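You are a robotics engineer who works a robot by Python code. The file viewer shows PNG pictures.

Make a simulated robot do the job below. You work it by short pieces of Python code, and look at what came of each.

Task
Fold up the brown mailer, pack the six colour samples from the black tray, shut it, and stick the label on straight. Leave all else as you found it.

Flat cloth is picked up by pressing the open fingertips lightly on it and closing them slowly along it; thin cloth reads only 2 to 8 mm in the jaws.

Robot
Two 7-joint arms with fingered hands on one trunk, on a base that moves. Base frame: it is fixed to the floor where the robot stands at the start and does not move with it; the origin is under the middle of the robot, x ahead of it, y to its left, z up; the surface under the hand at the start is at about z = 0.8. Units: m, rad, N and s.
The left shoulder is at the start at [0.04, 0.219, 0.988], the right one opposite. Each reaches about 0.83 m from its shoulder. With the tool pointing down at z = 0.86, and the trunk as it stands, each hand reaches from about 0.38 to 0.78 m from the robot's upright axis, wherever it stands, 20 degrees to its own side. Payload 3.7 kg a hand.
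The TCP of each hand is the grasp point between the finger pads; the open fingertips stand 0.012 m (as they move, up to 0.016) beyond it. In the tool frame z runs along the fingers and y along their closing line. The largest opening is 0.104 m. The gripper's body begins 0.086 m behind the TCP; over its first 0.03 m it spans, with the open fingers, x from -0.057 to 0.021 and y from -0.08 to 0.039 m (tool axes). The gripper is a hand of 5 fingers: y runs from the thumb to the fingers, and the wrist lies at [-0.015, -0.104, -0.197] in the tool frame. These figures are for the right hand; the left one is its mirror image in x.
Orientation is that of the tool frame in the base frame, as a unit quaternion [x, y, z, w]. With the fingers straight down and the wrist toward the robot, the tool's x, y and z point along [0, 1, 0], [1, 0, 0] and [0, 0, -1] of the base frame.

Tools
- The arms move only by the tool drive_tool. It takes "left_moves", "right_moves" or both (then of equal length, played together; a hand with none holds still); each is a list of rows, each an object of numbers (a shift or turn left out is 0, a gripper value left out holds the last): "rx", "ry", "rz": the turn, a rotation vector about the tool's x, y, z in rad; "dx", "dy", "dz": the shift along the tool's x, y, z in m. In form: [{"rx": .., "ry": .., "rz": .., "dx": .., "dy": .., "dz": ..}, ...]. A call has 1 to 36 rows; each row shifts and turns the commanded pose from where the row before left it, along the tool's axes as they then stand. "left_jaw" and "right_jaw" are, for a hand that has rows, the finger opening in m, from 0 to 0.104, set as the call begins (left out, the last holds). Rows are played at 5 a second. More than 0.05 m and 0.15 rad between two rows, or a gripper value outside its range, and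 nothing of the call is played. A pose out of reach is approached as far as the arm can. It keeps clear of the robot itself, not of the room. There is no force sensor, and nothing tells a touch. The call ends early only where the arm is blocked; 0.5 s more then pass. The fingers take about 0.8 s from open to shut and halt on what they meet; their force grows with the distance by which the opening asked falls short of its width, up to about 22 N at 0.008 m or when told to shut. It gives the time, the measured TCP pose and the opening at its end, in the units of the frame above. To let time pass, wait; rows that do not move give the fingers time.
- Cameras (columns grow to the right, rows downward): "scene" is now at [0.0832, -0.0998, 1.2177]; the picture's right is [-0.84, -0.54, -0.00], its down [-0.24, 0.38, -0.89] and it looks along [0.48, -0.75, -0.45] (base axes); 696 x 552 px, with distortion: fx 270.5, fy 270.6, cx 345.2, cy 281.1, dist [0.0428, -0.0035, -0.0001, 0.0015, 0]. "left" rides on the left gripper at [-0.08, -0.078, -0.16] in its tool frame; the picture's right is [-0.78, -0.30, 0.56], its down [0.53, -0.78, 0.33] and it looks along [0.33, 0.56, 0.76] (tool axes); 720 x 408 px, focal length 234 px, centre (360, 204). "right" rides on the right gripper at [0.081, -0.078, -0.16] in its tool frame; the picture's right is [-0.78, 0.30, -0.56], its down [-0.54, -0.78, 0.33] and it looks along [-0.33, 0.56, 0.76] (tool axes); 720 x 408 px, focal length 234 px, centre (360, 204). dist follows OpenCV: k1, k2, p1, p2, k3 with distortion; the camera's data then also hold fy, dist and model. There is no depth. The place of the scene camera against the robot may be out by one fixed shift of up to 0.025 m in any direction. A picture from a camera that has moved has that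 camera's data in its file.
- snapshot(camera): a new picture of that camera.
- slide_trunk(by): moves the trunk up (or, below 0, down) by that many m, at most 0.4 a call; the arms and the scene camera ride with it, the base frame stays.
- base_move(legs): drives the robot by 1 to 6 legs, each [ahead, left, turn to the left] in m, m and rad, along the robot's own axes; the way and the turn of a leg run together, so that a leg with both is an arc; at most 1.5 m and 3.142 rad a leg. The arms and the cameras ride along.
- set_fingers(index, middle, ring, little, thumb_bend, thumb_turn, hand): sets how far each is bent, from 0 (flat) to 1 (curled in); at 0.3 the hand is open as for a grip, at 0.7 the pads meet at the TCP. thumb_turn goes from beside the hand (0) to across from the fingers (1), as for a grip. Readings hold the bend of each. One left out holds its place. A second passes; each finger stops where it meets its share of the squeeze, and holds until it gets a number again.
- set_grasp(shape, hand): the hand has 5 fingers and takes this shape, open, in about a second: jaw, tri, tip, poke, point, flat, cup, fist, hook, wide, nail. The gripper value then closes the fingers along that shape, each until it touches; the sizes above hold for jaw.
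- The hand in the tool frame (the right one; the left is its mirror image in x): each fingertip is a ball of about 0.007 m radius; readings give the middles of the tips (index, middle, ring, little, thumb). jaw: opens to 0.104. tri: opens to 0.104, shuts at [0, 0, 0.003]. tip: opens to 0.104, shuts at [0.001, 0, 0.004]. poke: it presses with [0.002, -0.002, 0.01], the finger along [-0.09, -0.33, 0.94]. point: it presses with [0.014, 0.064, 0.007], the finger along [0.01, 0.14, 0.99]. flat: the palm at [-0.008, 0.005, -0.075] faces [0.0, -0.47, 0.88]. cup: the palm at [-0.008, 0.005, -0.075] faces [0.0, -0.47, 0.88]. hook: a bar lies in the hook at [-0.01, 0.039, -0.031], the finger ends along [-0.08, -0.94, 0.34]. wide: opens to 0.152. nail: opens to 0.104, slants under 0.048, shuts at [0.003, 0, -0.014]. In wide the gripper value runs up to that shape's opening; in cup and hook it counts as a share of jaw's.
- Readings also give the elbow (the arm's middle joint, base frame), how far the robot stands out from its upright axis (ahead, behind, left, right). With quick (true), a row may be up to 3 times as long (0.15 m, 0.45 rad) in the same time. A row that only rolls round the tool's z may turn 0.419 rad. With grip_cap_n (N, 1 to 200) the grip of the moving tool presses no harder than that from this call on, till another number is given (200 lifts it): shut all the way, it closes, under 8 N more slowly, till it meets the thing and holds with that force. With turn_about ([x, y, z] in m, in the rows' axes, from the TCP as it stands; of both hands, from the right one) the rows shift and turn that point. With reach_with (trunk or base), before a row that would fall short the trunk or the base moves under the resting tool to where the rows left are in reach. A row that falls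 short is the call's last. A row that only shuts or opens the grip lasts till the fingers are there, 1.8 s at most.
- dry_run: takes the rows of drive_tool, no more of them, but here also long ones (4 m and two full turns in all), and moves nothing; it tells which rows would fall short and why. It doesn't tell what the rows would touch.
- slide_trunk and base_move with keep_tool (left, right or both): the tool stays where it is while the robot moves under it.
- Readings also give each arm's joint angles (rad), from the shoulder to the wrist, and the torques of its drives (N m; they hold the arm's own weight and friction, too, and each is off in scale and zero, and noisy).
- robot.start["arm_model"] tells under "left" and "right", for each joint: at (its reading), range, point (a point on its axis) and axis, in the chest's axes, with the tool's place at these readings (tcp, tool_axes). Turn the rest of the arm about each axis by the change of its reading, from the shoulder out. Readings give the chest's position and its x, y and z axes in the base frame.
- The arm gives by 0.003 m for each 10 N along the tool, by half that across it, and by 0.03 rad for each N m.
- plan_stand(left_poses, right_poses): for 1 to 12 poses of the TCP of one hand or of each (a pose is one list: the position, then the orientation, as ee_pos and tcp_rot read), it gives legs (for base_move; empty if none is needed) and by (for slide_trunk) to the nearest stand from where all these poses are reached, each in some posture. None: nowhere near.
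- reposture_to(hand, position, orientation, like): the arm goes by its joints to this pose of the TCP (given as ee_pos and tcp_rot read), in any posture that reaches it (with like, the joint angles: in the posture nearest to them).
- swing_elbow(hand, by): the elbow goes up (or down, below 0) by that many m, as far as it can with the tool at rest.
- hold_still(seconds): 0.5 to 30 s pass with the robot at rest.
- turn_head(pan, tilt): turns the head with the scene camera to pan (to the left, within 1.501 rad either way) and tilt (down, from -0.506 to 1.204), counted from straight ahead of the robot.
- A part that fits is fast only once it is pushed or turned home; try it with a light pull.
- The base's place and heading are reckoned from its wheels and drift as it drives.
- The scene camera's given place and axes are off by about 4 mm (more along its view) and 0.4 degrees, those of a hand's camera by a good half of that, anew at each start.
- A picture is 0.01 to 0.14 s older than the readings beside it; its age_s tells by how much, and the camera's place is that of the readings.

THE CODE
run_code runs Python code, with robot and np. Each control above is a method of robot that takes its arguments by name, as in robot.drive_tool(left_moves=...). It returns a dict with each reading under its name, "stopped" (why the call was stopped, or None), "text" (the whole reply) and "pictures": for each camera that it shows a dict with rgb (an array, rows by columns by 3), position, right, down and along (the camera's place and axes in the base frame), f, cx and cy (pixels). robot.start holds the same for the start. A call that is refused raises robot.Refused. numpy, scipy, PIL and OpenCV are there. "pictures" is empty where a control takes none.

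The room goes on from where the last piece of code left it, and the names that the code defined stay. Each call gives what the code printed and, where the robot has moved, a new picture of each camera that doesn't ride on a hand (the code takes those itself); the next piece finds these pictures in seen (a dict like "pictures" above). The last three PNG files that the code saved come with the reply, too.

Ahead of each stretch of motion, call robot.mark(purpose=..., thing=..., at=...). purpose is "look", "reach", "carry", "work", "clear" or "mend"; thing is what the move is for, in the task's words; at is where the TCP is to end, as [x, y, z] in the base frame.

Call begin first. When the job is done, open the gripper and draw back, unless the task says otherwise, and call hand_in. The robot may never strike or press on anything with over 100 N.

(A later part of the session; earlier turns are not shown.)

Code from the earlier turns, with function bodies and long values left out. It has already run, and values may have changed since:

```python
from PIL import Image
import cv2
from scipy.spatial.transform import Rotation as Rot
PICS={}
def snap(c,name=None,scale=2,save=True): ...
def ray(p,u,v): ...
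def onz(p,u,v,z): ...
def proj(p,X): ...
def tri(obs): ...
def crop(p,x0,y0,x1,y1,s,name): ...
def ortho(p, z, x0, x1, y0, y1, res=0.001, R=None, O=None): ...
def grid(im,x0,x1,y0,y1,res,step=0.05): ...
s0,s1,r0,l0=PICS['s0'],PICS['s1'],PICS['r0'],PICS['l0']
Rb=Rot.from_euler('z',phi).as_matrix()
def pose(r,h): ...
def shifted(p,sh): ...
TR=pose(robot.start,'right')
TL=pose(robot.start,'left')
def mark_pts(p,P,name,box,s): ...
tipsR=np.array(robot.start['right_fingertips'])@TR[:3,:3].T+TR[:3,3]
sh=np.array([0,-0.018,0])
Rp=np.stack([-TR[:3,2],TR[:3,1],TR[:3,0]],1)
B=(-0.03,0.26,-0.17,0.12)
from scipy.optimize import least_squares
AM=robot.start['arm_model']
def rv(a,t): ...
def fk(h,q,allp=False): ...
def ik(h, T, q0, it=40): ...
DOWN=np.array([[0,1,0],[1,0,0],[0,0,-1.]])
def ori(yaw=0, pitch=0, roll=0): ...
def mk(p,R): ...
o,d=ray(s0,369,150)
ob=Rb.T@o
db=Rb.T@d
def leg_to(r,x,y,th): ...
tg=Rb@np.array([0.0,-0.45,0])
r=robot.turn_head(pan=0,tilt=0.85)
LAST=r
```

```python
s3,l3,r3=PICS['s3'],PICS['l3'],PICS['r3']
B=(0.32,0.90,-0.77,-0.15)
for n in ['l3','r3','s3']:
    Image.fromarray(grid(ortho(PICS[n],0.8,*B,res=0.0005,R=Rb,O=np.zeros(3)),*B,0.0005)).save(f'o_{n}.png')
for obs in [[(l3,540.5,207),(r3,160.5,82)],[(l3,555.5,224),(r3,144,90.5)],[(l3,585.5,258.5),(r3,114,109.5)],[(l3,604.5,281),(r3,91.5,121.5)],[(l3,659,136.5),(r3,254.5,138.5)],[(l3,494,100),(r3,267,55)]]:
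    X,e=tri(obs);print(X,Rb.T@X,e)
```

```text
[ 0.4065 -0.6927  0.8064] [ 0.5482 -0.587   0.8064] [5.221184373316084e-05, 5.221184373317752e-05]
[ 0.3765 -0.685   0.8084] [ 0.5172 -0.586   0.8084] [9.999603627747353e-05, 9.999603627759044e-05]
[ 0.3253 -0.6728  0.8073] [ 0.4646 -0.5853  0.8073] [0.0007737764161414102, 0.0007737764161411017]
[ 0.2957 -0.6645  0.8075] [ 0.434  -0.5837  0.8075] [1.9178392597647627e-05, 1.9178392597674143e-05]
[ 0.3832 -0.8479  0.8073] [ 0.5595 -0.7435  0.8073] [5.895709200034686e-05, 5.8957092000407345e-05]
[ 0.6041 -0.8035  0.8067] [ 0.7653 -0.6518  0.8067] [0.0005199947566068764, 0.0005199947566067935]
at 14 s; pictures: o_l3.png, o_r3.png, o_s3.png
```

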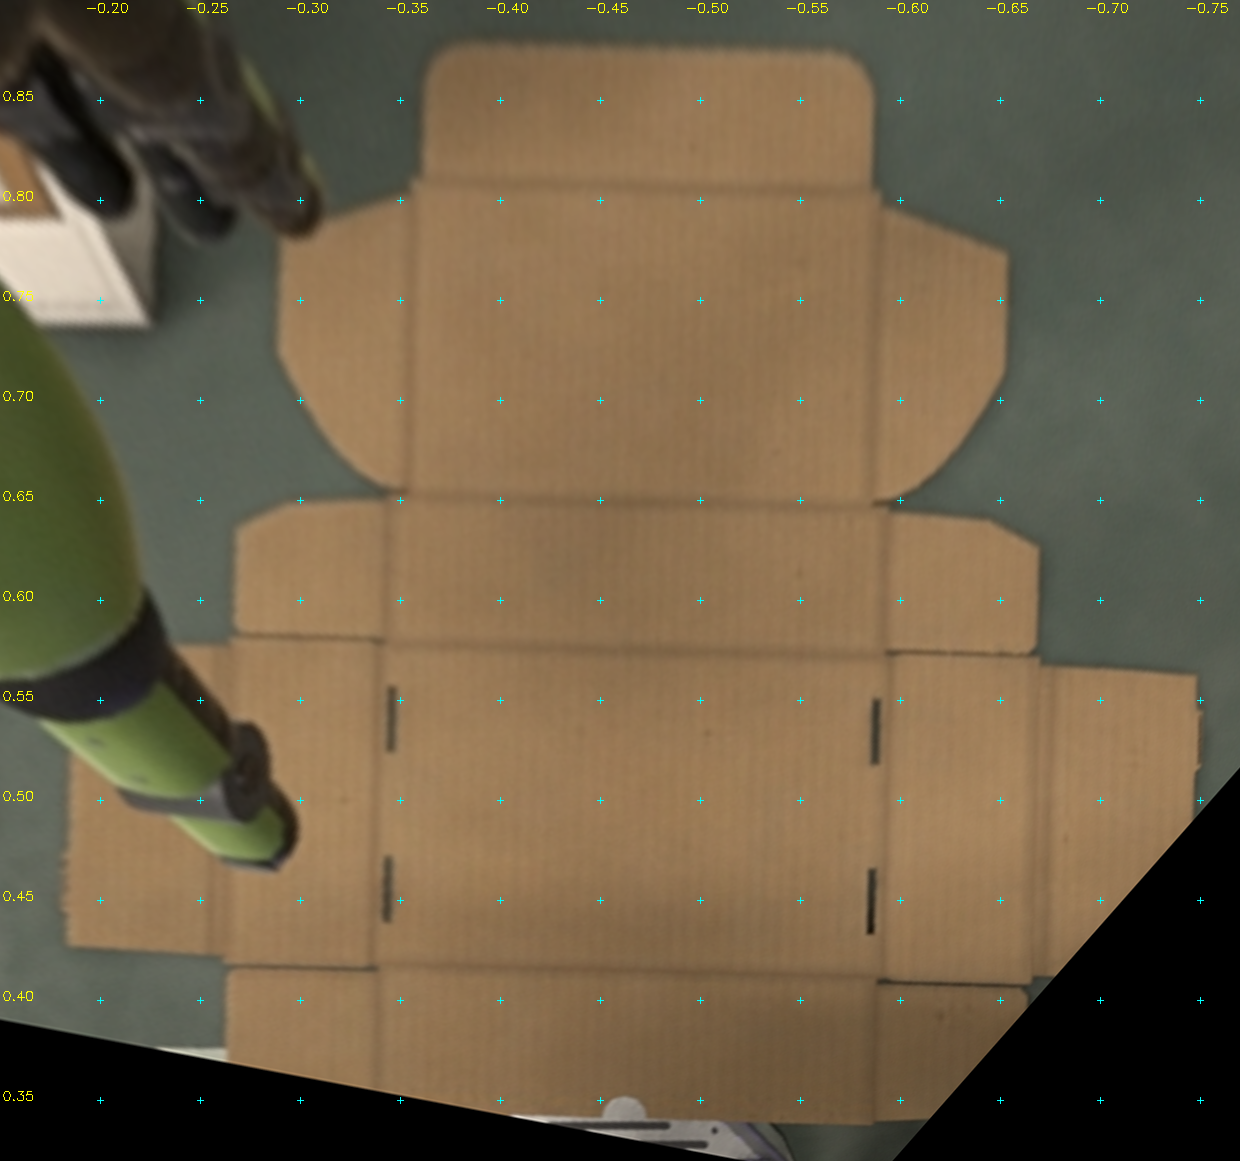

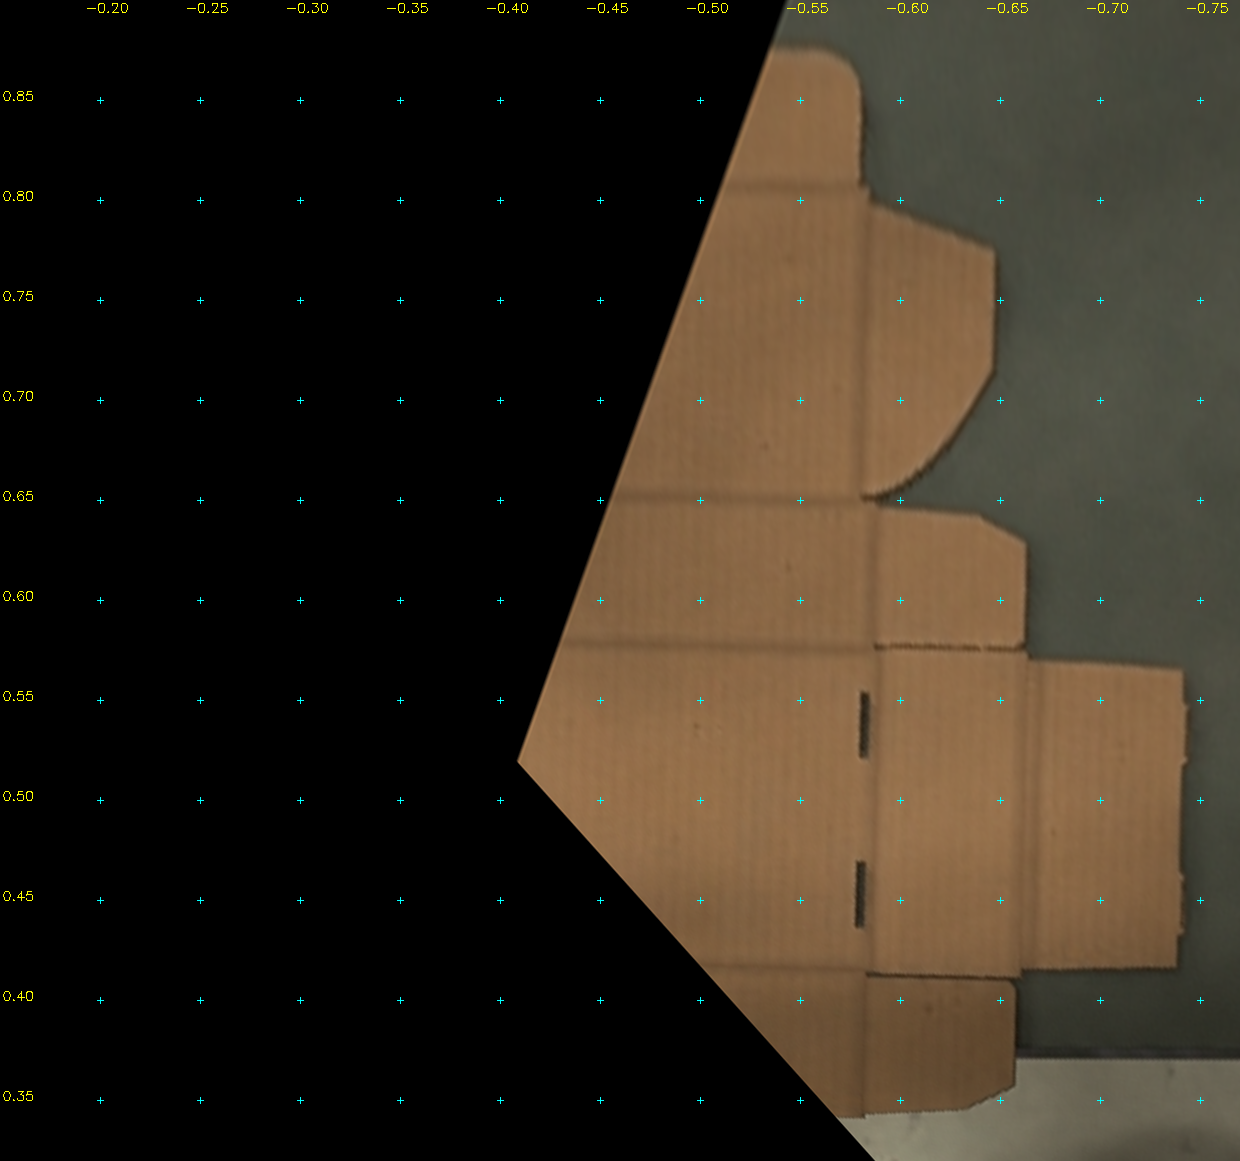

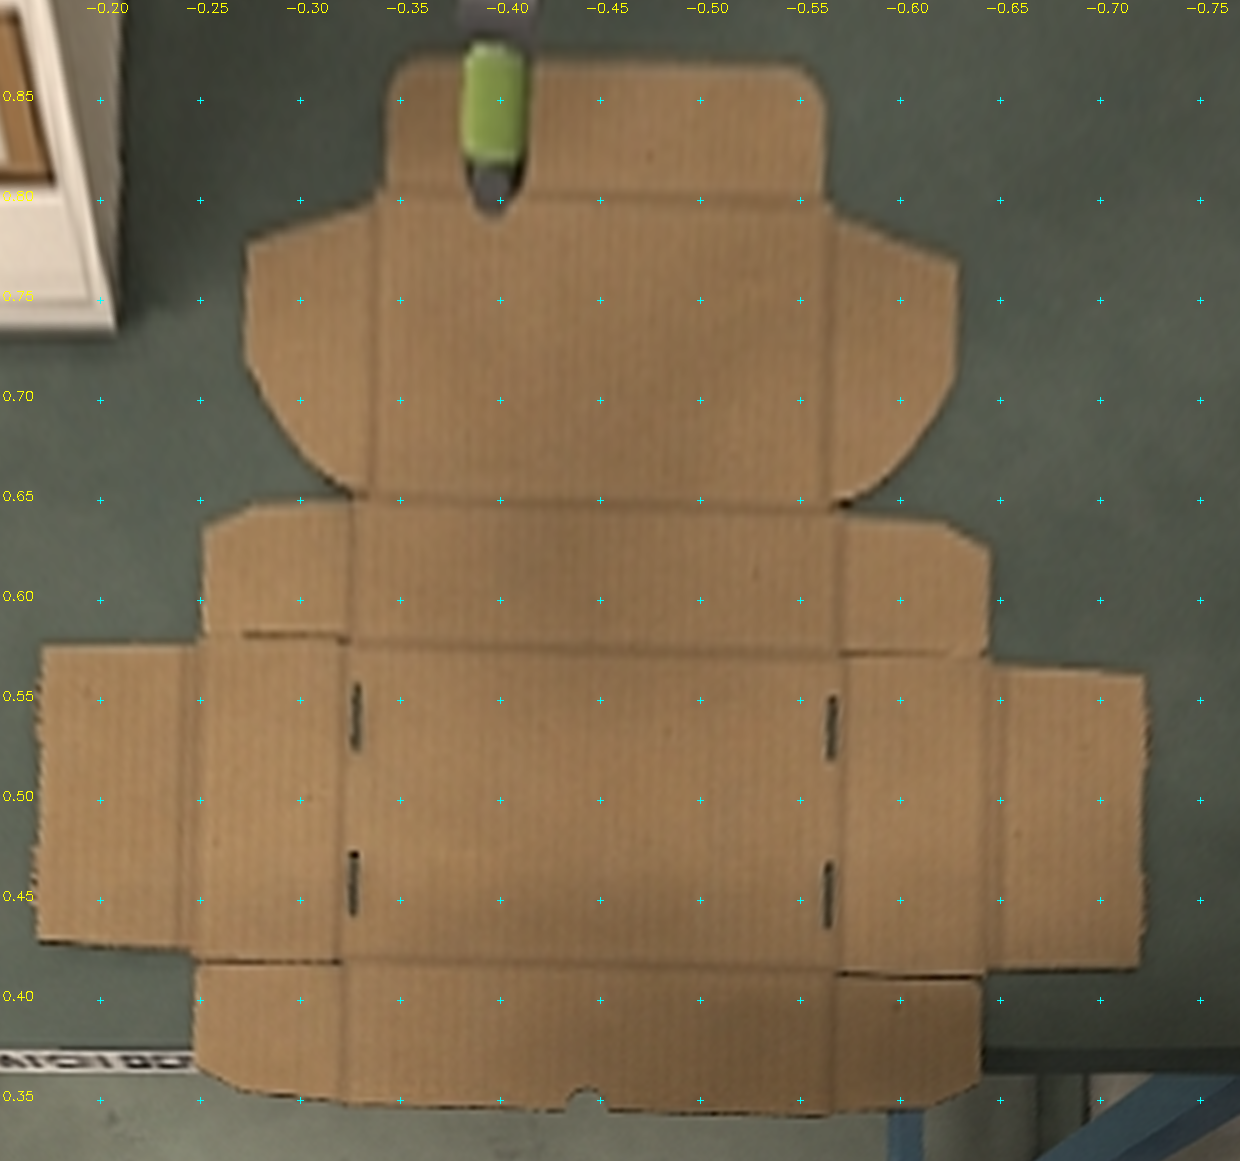

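```python
from scipy.interpolate import PchipInterpolator
from scipy.spatial.transform import RotationSpline
def opix(p,c,r_,B=(0.32,0.90,-0.77,-0.15),res=0.0005,z=0.8):
    return proj(p,Rb@np.array([B[1]-r_*res,B[3]-c*res,z]))[0]
ZT=0.8045; TH=0.003
sl=[onz(l3,*opix(l3,c,r_),ZT+TH) for c,r_ in [(391.5,719),(387.5,889),(875.5,731.5),(871.5,901.5)]]
cen=np.mean(sl,0); dv=(sl[0]+sl[1]-sl[2]-sl[3])/2; yawB=np.arctan2(-dv[0],dv[1]); print(cen,np.degrees(yawB),np.linalg.norm(dv))
BOX=mk([cen[0],cen[1],ZT],Rot.from_euler('z',yawB).as_matrix())
W0=BOX.copy()   # fixed work frame = first place of the box
def toW(P): return (np.array(P)-W0[:3,3])@W0[:3,:3]
def frW(P): return np.array(P)@W0[:3,:3].T+W0[:3,3]
for nm,c,r_ in [('fl',377,968),('bl',381,640),('br',890,653),('fr',878,980),('fwtopR',873,1123),('earR',1038,548),('earR2',990,520),('earR3',1036,652),('lidR0',873,503),('wingR',1007,253),('wingR2',1005,373),('wingR3',880,205),('lidtop',878,190),('tuck',640,46),('tuckR',874,120),('innerR',1197,675),('outerR',1040,657),('innerL',67,945),('outerL',222,964)]:
    print(nm,toW(onz(l3,*opix(l3,c,r_),ZT+TH)))
STATE={'r':LAST}
CMD={h:np.linalg.inv(W0)@pose(LAST,h) for h in ('left','right')}
def meas(h): return np.linalg.inv(W0)@pose(STATE['r'],h)
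def tipsW(h):
    T=meas(h); return np.array(STATE['r'][h+'_fingertips'])@T[:3,:3].T+T[:3,3]
def sync(*hs):
    for h in hs or ('left','right'): CMD[h]=meas(h)
def dense(keys,n=400,wr=0.32):
    P=np.array([k[:3,3] for k in keys]);Rs=Rot.from_matrix([k[:3,:3] for k in keys])
    d=np.maximum(np.linalg.norm(np.diff(P,axis=0),axis=1),wr*(Rs[:-1].inv()*Rs[1:]).magnitude())+1e-6
    s=np.r_[0,np.cumsum(d)];S=np.linspace(0,s[-1],n)
    Pi=PchipInterpolator(s,P)(S)
    Q=Rs.as_quat()
    for i in range(1,len(Q)):
        if Q[i]@Q[i-1]<0:Q[i]*=-1
    Ri=Rot.from_quat(PchipInterpolator(s,Q)(S))
    return Pi,Ri
def path(h,keys,step=0.04,rstep=0.13,n=None,start=None):
    P,R=dense([CMD[h] if start is None else start]+list(keys))
    d=np.maximum(np.linalg.norm(np.diff(P,axis=0),axis=1)/step,(R[:-1].inv()*R[1:]).magnitude()/rstep)+1e-9
    s=np.r_[0,np.cumsum(d)]; m=max(int(np.ceil(s[-1]-1e-3)),n or 1)
    idx=np.clip(np.round(np.interp(np.linspace(0,s[-1],m+1)[1:],s,np.arange(len(s)))).astype(int),0,len(s)-1)
    return [mk(P[i],R[i].as_matrix()) for i in idx]
def rows(T0,Ts):
    out=[]
    for T in Ts:
        D=np.linalg.inv(T0)@T;v=Rot.from_matrix(D[:3,:3]).as_rotvec()
        out.append(dict(zip(['dx','dy','dz','rx','ry','rz'],map(float,np.r_[D[:3,3],v]))));T0=T
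    return out
def pad(L,R):
    if L and R:
        n=max(len(L),len(R));L=L+[L[-1]]*(n-len(L));R=R+[R[-1]]*(n-len(R))
    return L,R
def dry(L=None,R=None):
    L,R=pad(L,R);kw={}
    if L:kw['left_moves']=rows(CMD['left'],L)
    if R:kw['right_moves']=rows(CMD['right'],R)
    r=robot.dry_run(**kw);print(r['text']);return r
def report(hs=('left','right')):
    r=STATE['r']
    for h in hs:
        M=meas(h);print(h,'pos',M[:3,3],'err mm',np.round((M[:3,3]-CMD[h][:3,3])*1e3,1),'rot',round(float(Rot.from_matrix(M[:3,:3].T@CMD[h][:3,:3]).magnitude()),3),'w',r[h+'_gripper_width'],'q',np.round(r[h+'_joint angles'],2),'elb',toW(r[h+'_elbow']).round(2))
        print('   tips',np.round(tipsW(h)*1e3,1).tolist())
def go(L=None,R=None,lj=None,rj=None,quiet=False,**kw):
    L,R=pad(L,R);n=len(L or R)
    for i in range(0,n,36):
        k=dict(kw)
        if L:
            k['left_moves']=rows(CMD['left'],L[i:i+36])
            if lj is not None:k['left_jaw']=lj
        if R:
            k['right_moves']=rows(CMD['right'],R[i:i+36])
            if rj is not None:k['right_jaw']=rj
        r=robot.drive_tool(**k);STATE['r']=r
        if L:CMD['left']=L[i:i+36][-1]
        if R:CMD['right']=R[i:i+36][-1]
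        if r['stopped']:
            print('STOPPED',r['stopped']);print(r['text']);break
    if not quiet:report([h for h,x in (('left',L),('right',R)) if x])
    return r
def call(name,**kw):
    r=getattr(robot,name)(**kw);STATE['r']=r
    if r.get('stopped'):print('STOPPED',r['stopped'])
    return r
def mark(purpose,thing,p): robot.mark(purpose=purpose,thing=thing,at=[float(x) for x in frW(p)])
def at_tip(p,R,tip): return mk(np.array(p)-R@np.array(tip),R)
def chestT():
    r=STATE['r'];return np.linalg.inv(W0)@mk(r['chest position'],np.array(r['chest axes']).T)
print(chestT());report()
print(chestT()@fk('left',LAST['left_joint angles']))
Lp=path('left',[mk([-0.07,0.08,0.17],ori(-15,8)),mk([-0.145,0.05,0.07],ori(-25,20))])
Rp_=path('right',[mk([-0.03,-0.25,0.17],ori(40)),mk([0.0,-0.06,0.05],ori(70))])
dry(Lp,Rp_)
```

```text
[ 0.3798 -0.5631  0.8075] -14.120583986496781 0.23781739612051414
fl [-0.0807  0.123   0.003 ]
bl [0.0804 0.1252 0.003 ]
br [ 0.0805 -0.1249  0.003 ]
fr [-0.0802 -0.1232  0.003 ]
fwtopR [-0.1505 -0.1225  0.003 ]
earR [ 0.1339 -0.1963  0.003 ]
earR2 [ 0.1471 -0.1724  0.003 ]
earR3 [ 0.0828 -0.1966  0.003 ]
lidR0 [ 0.1539 -0.1147  0.003 ]
wingR [ 0.2784 -0.1773  0.003 ]
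wingR2 [ 0.2195 -0.1779  0.003 ]
wingR3 [ 0.3004 -0.1143  0.003 ]
lidtop [ 0.3077 -0.1132  0.003 ]
tuck [0.3754 0.0055 0.003 ]
tuckR [ 0.342  -0.1103  0.003 ]
innerR [ 0.0736 -0.276   0.003 ]
outerR [ 0.0804 -0.1986  0.003 ]
innerL [-0.0733  0.2755  0.003 ]
outerL [-0.0807  0.1991  0.003 ]
[[ 0.9996 -0.0288  0.0014 -0.4878]
 [ 0.0288  0.9996 -0.0022  0.0547]
 [-0.0014  0.0023  1.      0.3113]
 [ 0.      0.      0.      1.    ]]
left pos [0.0192 0.0515 0.2631] err mm [0. 0. 0.] rot 0.0 w 0.1037 q [ 1.45  0.08 -0.92  1.62  0.73 -2.01  1.07] elb [-0.14  0.29  0.29]
   tips [[77.2, 46.6, 260.1], [78.3, 64.3, 258.0], [78.3, 80.9, 263.2], [74.7, 95.7, 282.4], [-39.7, 50.4, 261.1]]
right pos [-0.1212 -0.4337  0.2421] err mm [0. 0. 0.] rot 0.0 w 0.1033 q [ 0.06  1.21  0.78  1.92  1.34 -1.82  0.09] elb [-0.41 -0.46  0.22]
   tips [[-62.9, -425.4, 239.0], [-61.5, -442.6, 239.1], [-61.0, -459.7, 241.9], [-63.3, -475.1, 260.8], [-180.5, -435.1, 240.1]]
[[-0.0287  0.9996 -0.0011  0.0191]
 [ 0.9996  0.0287  0.0007  0.0538]
 [ 0.0008 -0.0012 -1.      0.2624]
 [ 0.      0.      0.      1.    ]]
every row is in reach
left fingertips at the last pose, as now bent (base frame): [[0.29, -0.518, 0.892], [0.302, -0.506, 0.892], [0.312, -0.492, 0.896], [0.314, -0.475, 0.913], [0.208, -0.444, 0.853]]
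right fingertips at the last pose, as now bent (base frame): [[0.391, -0.568, 0.853], [0.406, -0.577, 0.852], [0.42, -0.586, 0.856], [0.431, -0.596, 0.875], [0.331, -0.668, 0.854]]
at 14 s; pictures: scene
```

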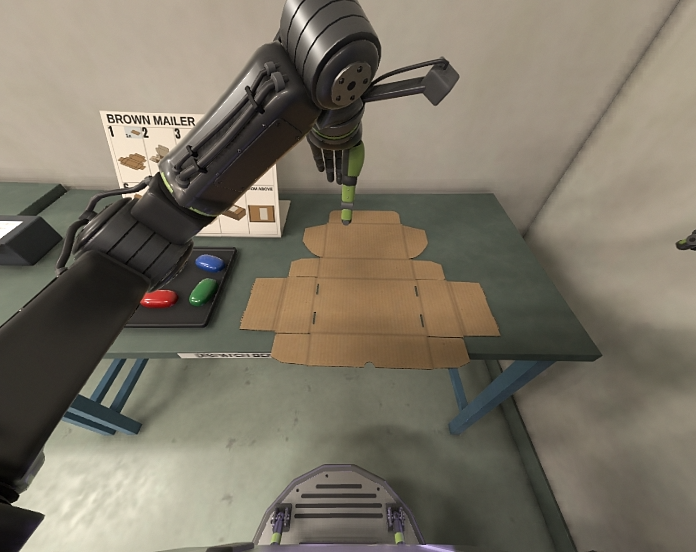

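```python
mark('reach','brown mailer: front wall and floor',[-0.145,0.05,0.07])
r=call('set_grasp',shape='nail',hand='left')
print(r['left_fingertips'],r['left_bend'],r['left_gripper_width'])
Rp_=path('right',[mk([-0.03,-0.25,0.17],ori(40)),mk([0.0,-0.06,0.04],ori(70))])
Lp=path('left',[mk([-0.07,0.08,0.17],ori(-15,8)),mk([-0.145,0.05,0.06],ori(-25,15))],n=len(Rp_))
r=go(Lp,Rp_,lj=0.045,rj=0.05)
print(r['left_fingertips'],r['left_bend'],r['right_fingertips'],r['right_bend'])
snap('scene','s4');snap('left','l4');snap('right','r4')
```

```text
[[-0.0002, 0.0579, 0.0019], [0.0095, -0.0026, -0.0459], [0.0254, -0.0069, -0.0526], [0.0374, -0.009, -0.0569], [0.0005, -0.0589, 0.0021]] [0.31, 0.92, 0.93, 0.93, 0.33, 0.97] 0.0978
left pos [-0.1443  0.0537  0.0627] err mm [0.7 3.7 2.7] rot 0.004 w 0.0447 q [ 1.06  0.47 -1.52  2.44  0.23 -1.61  1.32] elb [-0.21  0.41  0.17]
   tips [[-122.6, 41.9, 83.5], [-154.7, 67.9, 106.6], [-152.2, 84.6, 114.3], [-150.8, 95.8, 121.1], [-174.8, 66.7, 69.5]]
right pos [-0.0013 -0.0587  0.0413] err mm [-1.3  1.3  1.3] rot 0.003 w 0.0499 q [-1.16  2.49  0.72  1.73  2.39 -0.4  -0.79] elb [-0.19 -0.33  0.4 ]
   tips [[4.7, -26.4, 36.7], [20.1, -32.4, 37.6], [35.6, -36.4, 41.5], [50.1, -39.5, 53.7], [-13.0, -89.7, 38.4]]
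[[-0.0015, 0.0292, -0.0138], [0.0086, -0.0037, -0.0464], [0.0248, -0.0063, -0.055], [0.0356, -0.008, -0.0624], [-0.0011, -0.0303, -0.0151]] [0.62, 0.93, 0.95, 0.96, 0.4, 1.0] [[0.0054, 0.0324, 0.0045], [-0.0112, 0.032, 0.0036], [-0.0271, 0.0335, -0.0002], [-0.0418, 0.0354, -0.0124], [0.0005, -0.0332, 0.003]] [0.51, 0.51, 0.51, 0.51, 0.51, 1.0]
at 19 s; pictures: scene, s4.png, l4.png, r4.png
```

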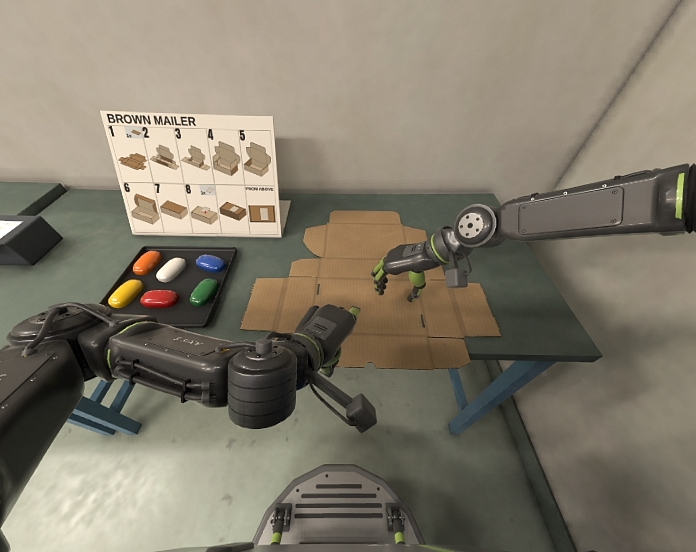

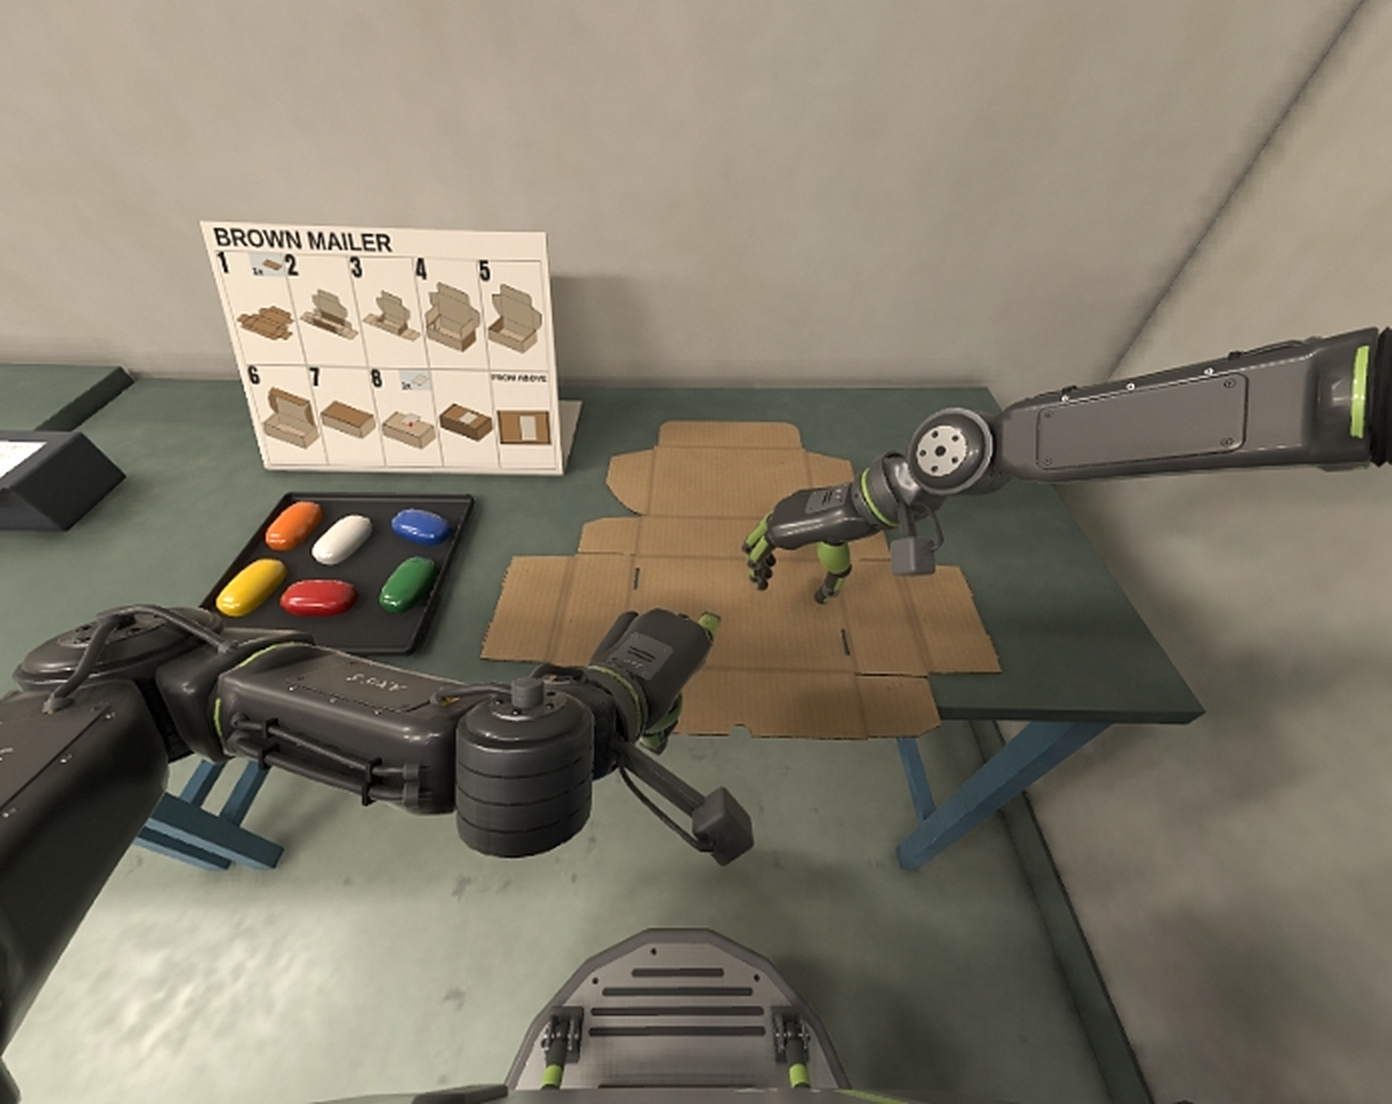

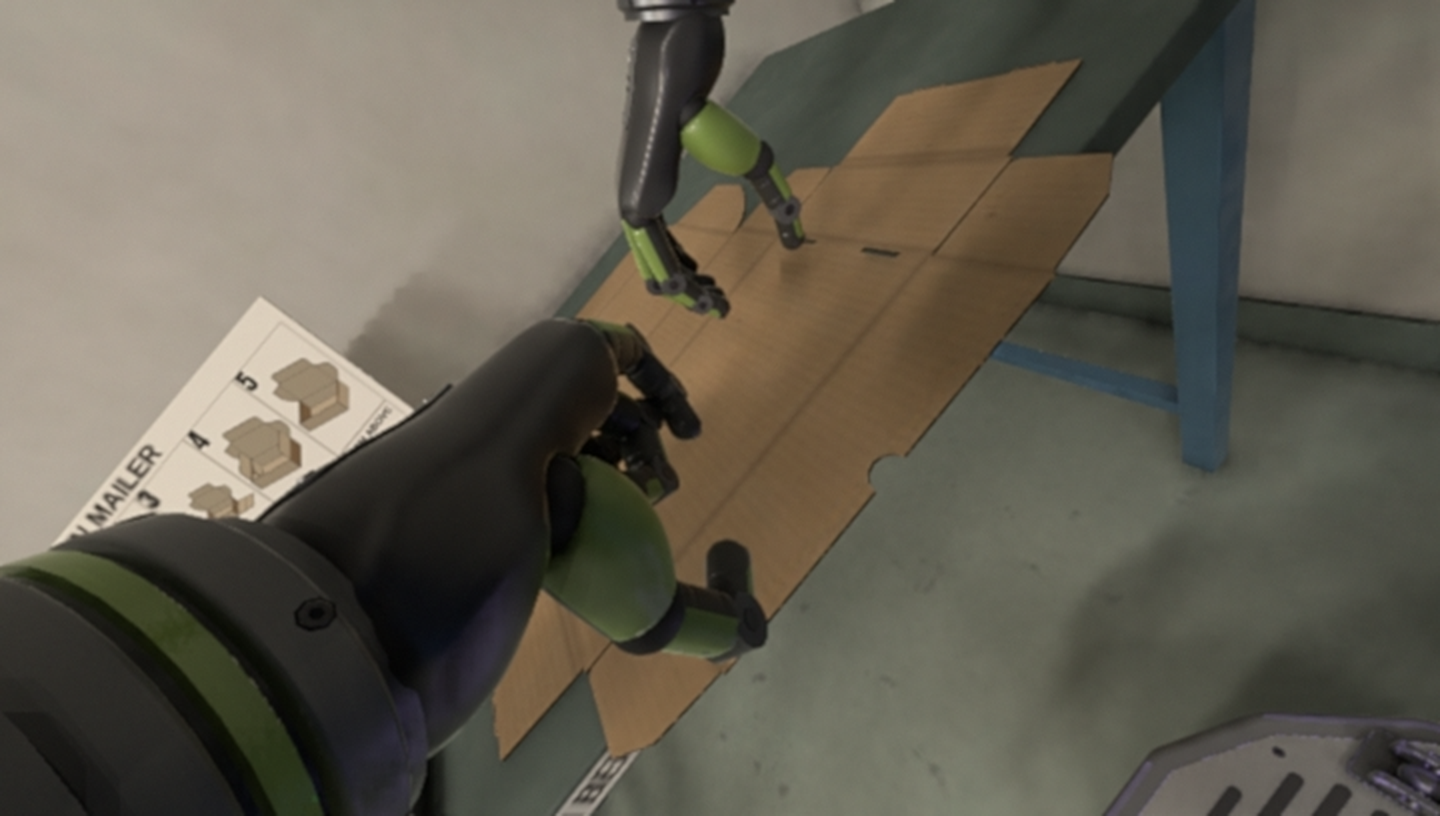

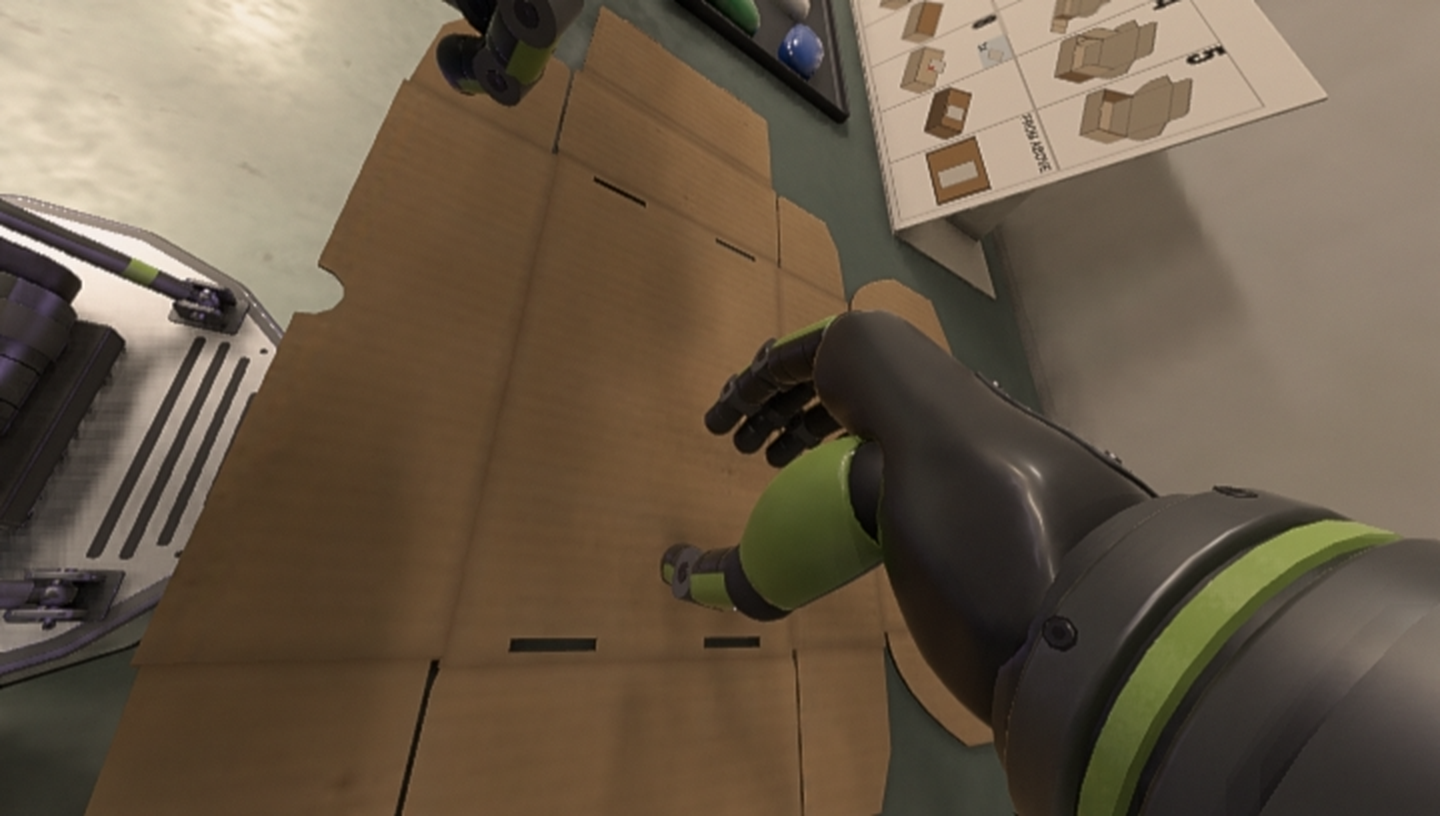

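```python
def orthoW(p,w,B,res): return ortho(p,w,*B,res=res,R=W0[:3,:3],O=W0[:3,3])
def patch(p,u,v,w,hs,res=0.0004):
    g=cv2.cvtColor(orthoW(p,w,(u-hs+res/2,u+hs,v-hs+res/2,v+hs),res),cv2.COLOR_RGB2GRAY).astype(np.float32); return cv2.GaussianBlur(g,(0,0),1.5)
def match(pt,p,u,v,w,hs=0.02,sr=0.01,res=0.0004):
    t=patch(pt,u,v,w,hs,res);s=patch(p,u,v,w,hs+sr,res)
    if (t<3).any() or (s<3).mean()>0.1: return None
    m=cv2.matchTemplate(s,t,cv2.TM_CCOEFF_NORMED);i,j=np.unravel_index(m.argmax(),m.shape)
    if min(i,j)==0 or i==m.shape[0]-1 or j==m.shape[1]-1:return None
    di=0.5*(m[i-1,j]-m[i+1,j])/(m[i-1,j]-2*m[i,j]+m[i+1,j]);dj=0.5*(m[i,j-1]-m[i,j+1])/(m[i,j-1]-2*m[i,j]+m[i,j+1])
    return u+sr-(i+di)*res,v+sr-(j+dj)*res,m[i,j]
feats=[(0.042,0.119),(-0.042,0.119),(0.042,-0.119),(-0.042,-0.119),(-0.145,0),(0.074,-0.276),(0.078,-0.198),(0.14,-0.185),(0.278,-0.177),(0.3,-0.114),(-0.073,0.275),(-0.081,-0.198),(-0.073,-0.275),(-0.14,-0.19),(0.14,0.185),(-0.081,0.199),(0.155,-0.12),(0.155,0.12),(0.074,0.276),(-0.14,0.19),(0.278,0.177),(-0.081,-0.13),(-0.081,0.13)]
sh=Rb@np.array([0,-0.02,0])
ref=shifted(s3,sh)
OBS=[]
for k,(u,v) in enumerate(feats):
    OBS.append((k,'s3',proj(ref,frW([u,v,TH]))[0]))
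    line=[]
    for n in ['l3','r3','l4','r4']:
        m=match(ref,PICS[n],u,v,TH)
        if m and m[2]>0.8:
            OBS.append((k,n,proj(PICS[n],frW([m[0],m[1],TH]))[0]));line.append((n,round((m[0]-u)*1e3,1),round((m[1]-v)*1e3,1),round(float(m[2]),2)))
    print(k,(u,v),line)
CAMN={'s':0,'l':1,'r':2}
def corr(p,x):
    R=np.stack([p['right'],p['down'],p['along']],1);q=dict(p);q['position']=np.array(p['position'])+R@x[:3]
    R2=R@Rot.from_rotvec(x[3:6]).as_matrix();q['right'],q['down'],q['along']=R2.T;return q
def res_(x):
    C=x[:18].reshape(3,6);w=x[18];F=x[19:].reshape(-1,2);out=[]
    cams={n:corr(PICS[n],C[CAMN[n[0]]]) for n in ['s3','l3','r3','l4','r4']}
    for k,n,uv in OBS: out.append((proj(cams[n],frW([F[k,0],F[k,1],w]))[0]-uv)/0.5)
    out+= [C[0,:3]/0.02,C[0,3:]/0.007,C[1,:3]/0.002,C[1,3:]/0.004,C[2,:3]/0.002,C[2,3:]/0.004,(F-np.array(feats)).ravel()/0.02]
    return np.concatenate(out)
sol=least_squares(res_,np.r_[np.zeros(18),TH,np.ravel(feats)],loss='soft_l1')
print(sol.x[:18].reshape(3,6),'w',sol.x[18],'rms',np.sqrt(np.mean(sol.fun[:2*len(OBS)]**2))*0.5)
print(sol.x[19:].reshape(-1,2)[:4]); print(np.sqrt(np.diag(np.linalg.inv(sol.jac.T@sol.jac)))[:19])
```

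```text
0 (0.042, 0.119) [('l3', np.float64(3.3), np.float64(1.0), 0.97), ('r4', np.float64(-1.1), np.float64(1.3), 0.94)]
1 (-0.042, 0.119) [('l3', np.float64(1.1), np.float64(1.4), 0.96), ('r4', np.float64(-1.4), np.float64(2.1), 0.92)]
2 (0.042, -0.119) [('l3', np.float64(2.9), np.float64(-2.6), 0.98), ('r3', np.float64(3.4), np.float64(-3.0), 0.98)]
3 (-0.042, -0.119) [('l3', np.float64(1.5), np.float64(-2.3), 0.97), ('r3', np.float64(2.4), np.float64(-2.6), 0.98), ('l4', np.float64(-1.5), np.float64(-1.4), 0.97), ('r4', np.float64(-1.4), np.float64(0.5), 0.95)]
4 (-0.145, 0) [('l4', np.float64(-3.3), np.float64(0.9), 0.84)]
5 (0.074, -0.276) [('l3', np.float64(4.2), np.float64(-6.0), 0.99), ('r3', np.float64(4.5), np.float64(-5.1), 0.98), ('l4', np.float64(3.7), np.float64(-6.7), 0.98)]
6 (0.078, -0.198) [('l3', np.float64(4.2), np.float64(-4.5), 0.98), ('r3', np.float64(4.4), np.float64(-4.2), 0.97), ('l4', np.float64(3.1), np.float64(-4.7), 0.96)]
7 (0.14, -0.185) [('l3', np.float64(5.3), np.float64(-4.8), 0.99), ('r3', np.float64(5.1), np.float64(-3.9), 0.99)]
8 (0.278, -0.177) [('l3', np.float64(8.9), np.float64(-5.2), 0.99), ('r3', np.float64(7.2), np.float64(-4.6), 0.98), ('l4', np.float64(9.6), np.float64(-3.7), 0.84)]
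9 (0.3, -0.114) [('l3', np.float64(8.9), np.float64(-4.4), 0.99), ('r3', np.float64(7.1), np.float64(-4.1), 0.98)]
10 (-0.073, 0.275) [('l3', np.float64(1.0), np.float64(2.7), 0.94), ('l4', np.float64(-3.1), np.float64(-0.7), 0.92)]
11 (-0.081, -0.198) [('r3', np.float64(1.4), np.float64(-3.2), 0.97), ('l4', np.float64(-2.1), np.float64(-2.8), 0.93)]
12 (-0.073, -0.275) [('r3', np.float64(2.0), np.float64(-4.7), 0.99), ('l4', np.float64(-1.0), np.float64(-4.7), 0.97)]
13 (-0.14, -0.19) []
14 (0.14, 0.185) [('l3', np.float64(4.8), np.float64(1.9), 0.99), ('r4', np.float64(-1.0), np.float64(1.7), 0.99)]
15 (-0.081, 0.199) [('l3', np.float64(1.8), np.float64(2.4), 0.97), ('l4', np.float64(-2.7), np.float64(1.3), 0.96)]
16 (0.155, -0.12) [('l3', np.float64(4.9), np.float64(-3.4), 0.96), ('r3', np.float64(4.8), np.float64(-3.9), 0.96), ('l4', np.float64(2.5), np.float64(-3.5), 0.88), ('r4', np.float64(-2.5), np.float64(-2.0), 0.81)]
17 (0.155, 0.12) [('l3', np.float64(4.4), np.float64(0.4), 0.97)]
18 (0.074, 0.276) [('r4', np.float64(-0.7), np.float64(2.6), 0.98)]
19 (-0.14, 0.19) []
20 (0.278, 0.177) [('l3', np.float64(4.0), np.float64(1.8), 0.87), ('r4', np.float64(-1.2), np.float64(-0.0), 0.99)]
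21 (-0.081, -0.13) [('l3', np.float64(1.0), np.float64(-2.1), 0.96), ('r3', np.float64(1.7), np.float64(-2.2), 0.96), ('l4', np.float64(-2.2), np.float64(-0.9), 0.9), ('r4', np.float64(-1.6), np.float64(1.1), 0.84)]
22 (-0.081, 0.13) [('l3', np.float64(1.4), np.float64(1.2), 0.94), ('r4', np.float64(-0.8), np.float64(2.1), 0.94)]
[[ 0.015   0.0003 -0.009   0.0002  0.0059 -0.0014]
 [ 0.0004 -0.0006  0.0004 -0.0044  0.0003  0.0023]
 [ 0.001   0.002  -0.0012 -0.0009 -0.0009 -0.0027]] w 4.991764229112088e-05 rms 0.1833933555762949
[[ 0.0439  0.1215]
 [-0.0421  0.1219]
 [ 0.0442 -0.1216]
 [-0.0415 -0.1214]]
[0.0028 0.0025 0.0019 0.0033 0.0041 0.0021 0.0013 0.001  0.0012 0.0019
 0.0025 0.0014 0.0012 0.0011 0.0011 0.0022 0.002  0.0017 0.0013]
at 19 s; pictures: none, as the robot has not moved
```

```python
CAL=sol.x[:18].reshape(3,6).copy()
RAW=dict(PICS)
def snap(c,name=None,scale=2,save=True):
    r=robot.snapshot(camera=c); p0=r['pictures'][c]; p=corr(p0,CAL[CAMN[c[0]]])
    if name:
        PICS[name]=p;RAW[name]=p0
        if save:
            h,w=p['rgb'].shape[:2]
            Image.fromarray(p['rgb']).resize((int(w*scale),int(h*scale)),Image.LANCZOS).save(f'{name}.png')
    return p
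for n in RAW: PICS[n]=corr(RAW[n],CAL[CAMN[n[0]]])
W0=W0@mk([0.0011,0.0001,-0.0025],np.eye(3)); TH=0.0025
sync()
print(np.round(STATE['r']['right_joint torques'],2))
mark('work','hold down the mailer floor',[0,-0.06,0.011])
R=CMD['right'][:3,:3];p=CMD['right'][:3,3].copy()
r=go(R=path('right',[mk([p[0],p[1],0.017],R)],step=0.015));print(r['right_joint torques'],r['right_fingertips'])
for w in (0.014,0.0115):
    r=go(R=[mk([p[0],p[1],w],R)]);print(r['right_joint torques'],r['right_fingertips'])
```

```text
[14.34  1.87  7.23 -0.5   0.15  0.63 -0.14]
right pos [-0.0025 -0.0588  0.0195] err mm [-0.2 -0.   2.5] rot 0.0 w 0.0499 q [-1.16  2.56  0.61  1.72  2.65 -0.31 -1.02] elb [-0.19 -0.32  0.41]
   tips [[3.4, -26.5, 14.9], [18.9, -32.5, 15.8], [34.3, -36.5, 19.7], [48.8, -39.7, 31.9], [-14.3, -89.9, 16.6]]
[14.77, 1.22, 7.05, -0.91, 0.14, 0.6, -0.11] [[0.0054, 0.0324, 0.0045], [-0.0112, 0.032, 0.0036], [-0.0271, 0.0335, -0.0002], [-0.0418, 0.0354, -0.0124], [0.0005, -0.0332, 0.003]]
right pos [-0.0051 -0.0588  0.0175] err mm [-2.8 -0.1  3.5] rot 0.0 w 0.0499 q [-1.16  2.56  0.61  1.72  2.64 -0.3  -1.02] elb [-0.19 -0.32  0.41]
   tips [[0.8, -26.5, 12.9], [16.3, -32.6, 13.8], [31.7, -36.5, 17.7], [46.2, -39.7, 29.9], [-16.9, -89.9, 14.6]]
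[14.14, 0.42, 6.8, -0.88, 0.22, 0.5, -0.15] [[0.0054, 0.0324, 0.0045], [-0.0112, 0.032, 0.0036], [-0.0271, 0.0335, -0.0002], [-0.0418, 0.0354, -0.0124], [0.0005, -0.0332, 0.003]]
right pos [-0.0051 -0.0588  0.0176] err mm [-2.8  0.   6.1] rot 0.0 w 0.0499 q [-1.16  2.56  0.61  1.72  2.64 -0.3  -1.02] elb [-0.19 -0.32  0.41]
   tips [[0.8, -26.5, 13.0], [16.3, -32.5, 13.9], [31.7, -36.4, 17.8], [46.2, -39.6, 30.0], [-16.9, -89.8, 14.7]]
[14.27, 0.5, 6.86, -1.23, 0.21, 0.51, -0.16] [[0.0054, 0.0324, 0.0045], [-0.0112, 0.032, 0.0036], [-0.0271, 0.0335, -0.0002], [-0.0418, 0.0354, -0.0124], [0.0005, -0.0332, 0.003]]
at 20 s; pictures: scene
```

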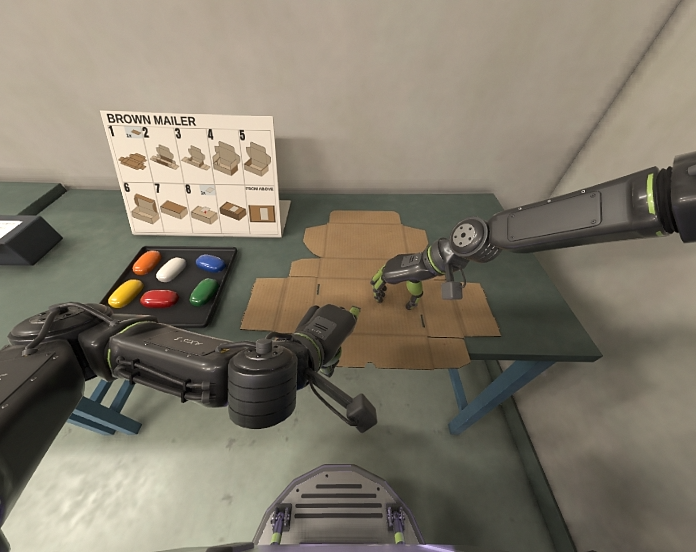

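```python
sync('right')
C=chestT();Ci=np.linalg.inv(C)
q0=np.array(STATE['r']['right_joint angles'])
Tup=mk([-0.005,-0.075,0.085],ori(70))
qa,e,_=ik('right',Ci@Tup,q0);print(qa,e)
Tg=mk([0.0,-0.07,0.085],ori(70))
for g in ([0.7,0.5,-0.5,1.6,1.2,-1.5,-0.9],[0.6,0.7,-0.2,1.6,1.5,-1.3,-0.9]):
    qb,e,pts=ik('right',Ci@Tg,g);print(qb,e,(C@np.r_[pts[3],1]))
    for s in np.linspace(0,1,9):
        F,pts,_=fk('right',qa+(qb-qa)*s,True);F=C@F
        print(round(s,2),F[:3,3],F[:3,2],(C@np.r_[pts[3],1])[:3])
```

```text
[-0.9881  2.4953  0.5921  1.7611  2.6627 -0.4359 -0.9859] 7.98285325680838e-05
[ 0.7599  0.513  -0.4388  1.7395  1.2036 -1.6225 -0.4953] 9.456629098512428e-05 [-0.2342 -0.3023  0.1262  1.    ]
0.0 [-0.0051 -0.075   0.085 ] [-0.      0.0001 -1.    ] [-0.2131 -0.3347  0.4464]
0.12 [ 0.005  -0.1944  0.1271] [ 0.0581 -0.0645 -0.9962] [-0.2816 -0.3963  0.4526]
0.25 [-0.0163 -0.2864  0.1418] [ 0.0642 -0.082  -0.9946] [-0.348  -0.4424  0.4252]
0.38 [-0.0466 -0.3389  0.1261] [ 0.0394 -0.0497 -0.998 ] [-0.3971 -0.4695  0.3691]
0.5 [-0.0665 -0.3467  0.0909] [ 0.0014  0.0149 -0.9999] [-0.4179 -0.4755  0.296 ]
0.62 [-0.0663 -0.3129  0.0549] [-0.0384  0.0795 -0.9961] [-0.4058 -0.4601  0.2212]
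0.75 [-0.048  -0.2471  0.036 ] [-0.0675  0.1099 -0.9917] [-0.3638 -0.4241  0.1605]
0.88 [-0.0216 -0.162   0.0454] [-0.0642  0.0836 -0.9944] [-0.3018 -0.3703  0.1267]
1.0 [-0.0001 -0.07    0.085 ] [ 0. -0. -1.] [-0.2342 -0.3023  0.1262]
[ 0.8103  0.5928 -0.549   1.7393  1.279  -1.53   -0.4638] 4.673731029508011e-05 [-0.2334 -0.3225  0.1442  1.    ]
0.0 [-0.0051 -0.075   0.085 ] [-0.      0.0001 -1.    ] [-0.2131 -0.3347  0.4464]
0.12 [ 0.0062 -0.1949  0.127 ] [ 0.0575 -0.0669 -0.9961] [-0.2809 -0.3944  0.4551]
0.25 [-0.0143 -0.2867  0.1424] [ 0.0625 -0.0821 -0.9947] [-0.3466 -0.4397  0.4306]
0.38 [-0.0441 -0.3385  0.1278] [ 0.0374 -0.0447 -0.9983] [-0.3953 -0.4676  0.3778]
0.5 [-0.0635 -0.3454  0.0938] [-0.0003  0.0257 -0.9997] [-0.4163 -0.476   0.3079]
0.62 [-0.0634 -0.3108  0.0588] [-0.0403  0.0943 -0.9947] [-0.4047 -0.4642  0.2359]
0.75 [-0.0458 -0.2447  0.0404] [-0.0706  0.1246 -0.9897] [-0.3633 -0.4331  0.1772]
0.88 [-0.0208 -0.1603  0.0488] [-0.0677  0.0934 -0.9933] [-0.3015 -0.3848  0.1444]
1.0 [-0.    -0.07   0.085] [ 0. -0. -1.] [-0.2334 -0.3225  0.1442]
at 20 s; pictures: none, as the robot has not moved
```

```python
def repost(h,T,like):
    Tw=W0@T
    r=call('reposture_to',hand=h,position=[float(x) for x in Tw[:3,3]],orientation=[float(x) for x in Rot.from_matrix(Tw[:3,:3]).as_quat()],like=[float(x) for x in like])
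    CMD[h]=T;report([h]);return r
mark('mend','right arm posture at its joint limit',[0,-0.07,0.085])
r=go(R=path('right',[mk([-0.005,-0.075,0.09],ori(70))]))
r=repost('right',Tg,qb)
```

```text
right pos [-0.0049 -0.076   0.0902] err mm [ 0.1 -1.   0.2] rot 0.005 w 0.0499 q [-1.02  2.44  0.68  1.77  2.49 -0.48 -0.84] elb [-0.22 -0.35  0.44]
   tips [[1.1, -43.7, 85.8], [16.6, -49.8, 86.7], [32.0, -53.9, 90.6], [46.5, -57.2, 102.8], [-16.8, -107.0, 87.1]]
right pos [ 0.0006 -0.0698  0.0862] err mm [0.6 0.2 1.2] rot 0.005 w 0.0499 q [ 0.83  0.6  -0.57  1.74  1.29 -1.52 -0.44] elb [-0.23 -0.32  0.15]
   tips [[6.7, -37.5, 81.6], [22.2, -43.6, 82.5], [37.6, -47.7, 86.3], [52.1, -50.9, 98.5], [-11.3, -100.8, 83.3]]
at 25 s; pictures: scene
```

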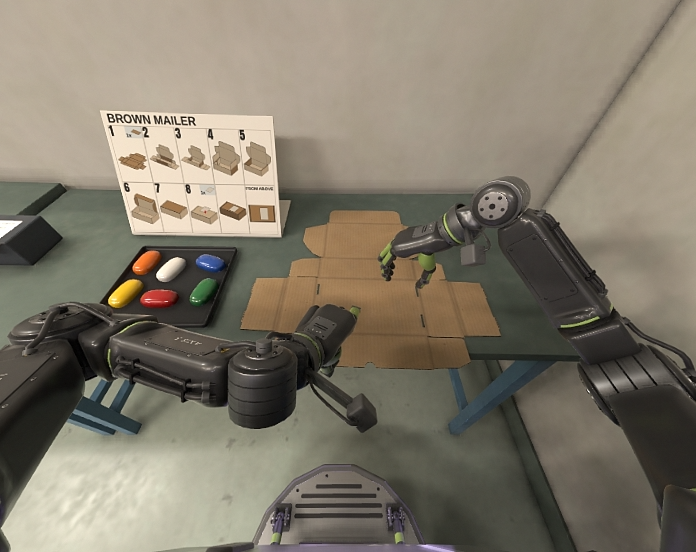

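```python
mark('work','hold down the mailer floor',[0,-0.06,0.011])
R=ori(70)
r=go(R=path('right',[mk([0,-0.06,0.03],R),mk([0,-0.06,0.016],R)],step=0.025));print(r['right_joint torques'],r['right_fingertips'])
for w in (0.0125,0.010):
    r=go(R=[mk([0,-0.06,w],R)]);print(r['right_joint torques'],r['right_fingertips'])
```

```text
right pos [-0.0013 -0.0612  0.0152] err mm [-1.3 -1.2 -0.8] rot 0.005 w 0.0499 q [ 0.7   0.58 -0.62  1.7   1.21 -1.39 -0.53] elb [-0.25 -0.32  0.12]
   tips [[4.8, -28.9, 10.6], [20.2, -35.0, 11.5], [35.7, -39.1, 15.2], [50.1, -42.3, 27.4], [-13.3, -92.2, 12.3]]
[12.31, 2.85, 6.93, 5.36, 0.32, 0.85, -0.17] [[0.0054, 0.0324, 0.0045], [-0.0112, 0.032, 0.0036], [-0.0271, 0.0335, -0.0002], [-0.0418, 0.0354, -0.0124], [0.0005, -0.0332, 0.003]]
right pos [ 0.0006 -0.0594  0.0141] err mm [0.6 0.6 1.6] rot 0.004 w 0.0497 q [ 0.7   0.58 -0.62  1.69  1.2  -1.38 -0.53] elb [-0.25 -0.32  0.12]
   tips [[6.7, -27.1, 9.5], [22.1, -33.2, 10.4], [37.6, -37.3, 14.2], [52.1, -40.5, 26.4], [-11.3, -90.4, 11.2]]
[12.62, 2.09, 6.3, 4.5, 0.38, 0.72, -0.21] [[0.0054, 0.0324, 0.0045], [-0.0112, 0.032, 0.0036], [-0.0271, 0.0335, -0.0002], [-0.0418, 0.0354, -0.0124], [0.0005, -0.0332, 0.003]]
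right pos [ 0.0007 -0.0589  0.014 ] err mm [0.7 1.1 4. ] rot 0.005 w 0.05 q [ 0.7   0.58 -0.62  1.69  1.2  -1.38 -0.53] elb [-0.25 -0.32  0.12]
   tips [[5.5, -27.6, 10.1], [22.2, -32.8, 10.3], [37.7, -36.9, 14.1], [52.2, -40.1, 26.3], [-11.3, -89.9, 11.1]]
[10.78, 1.61, 5.11, 4.16, 0.11, 0.67, -0.25] [[0.0063, 0.0311, 0.0038], [-0.0112, 0.032, 0.0036], [-0.0271, 0.0335, -0.0002], [-0.0418, 0.0354, -0.0124], [0.0005, -0.0332, 0.003]]
at 27 s; pictures: scene
```

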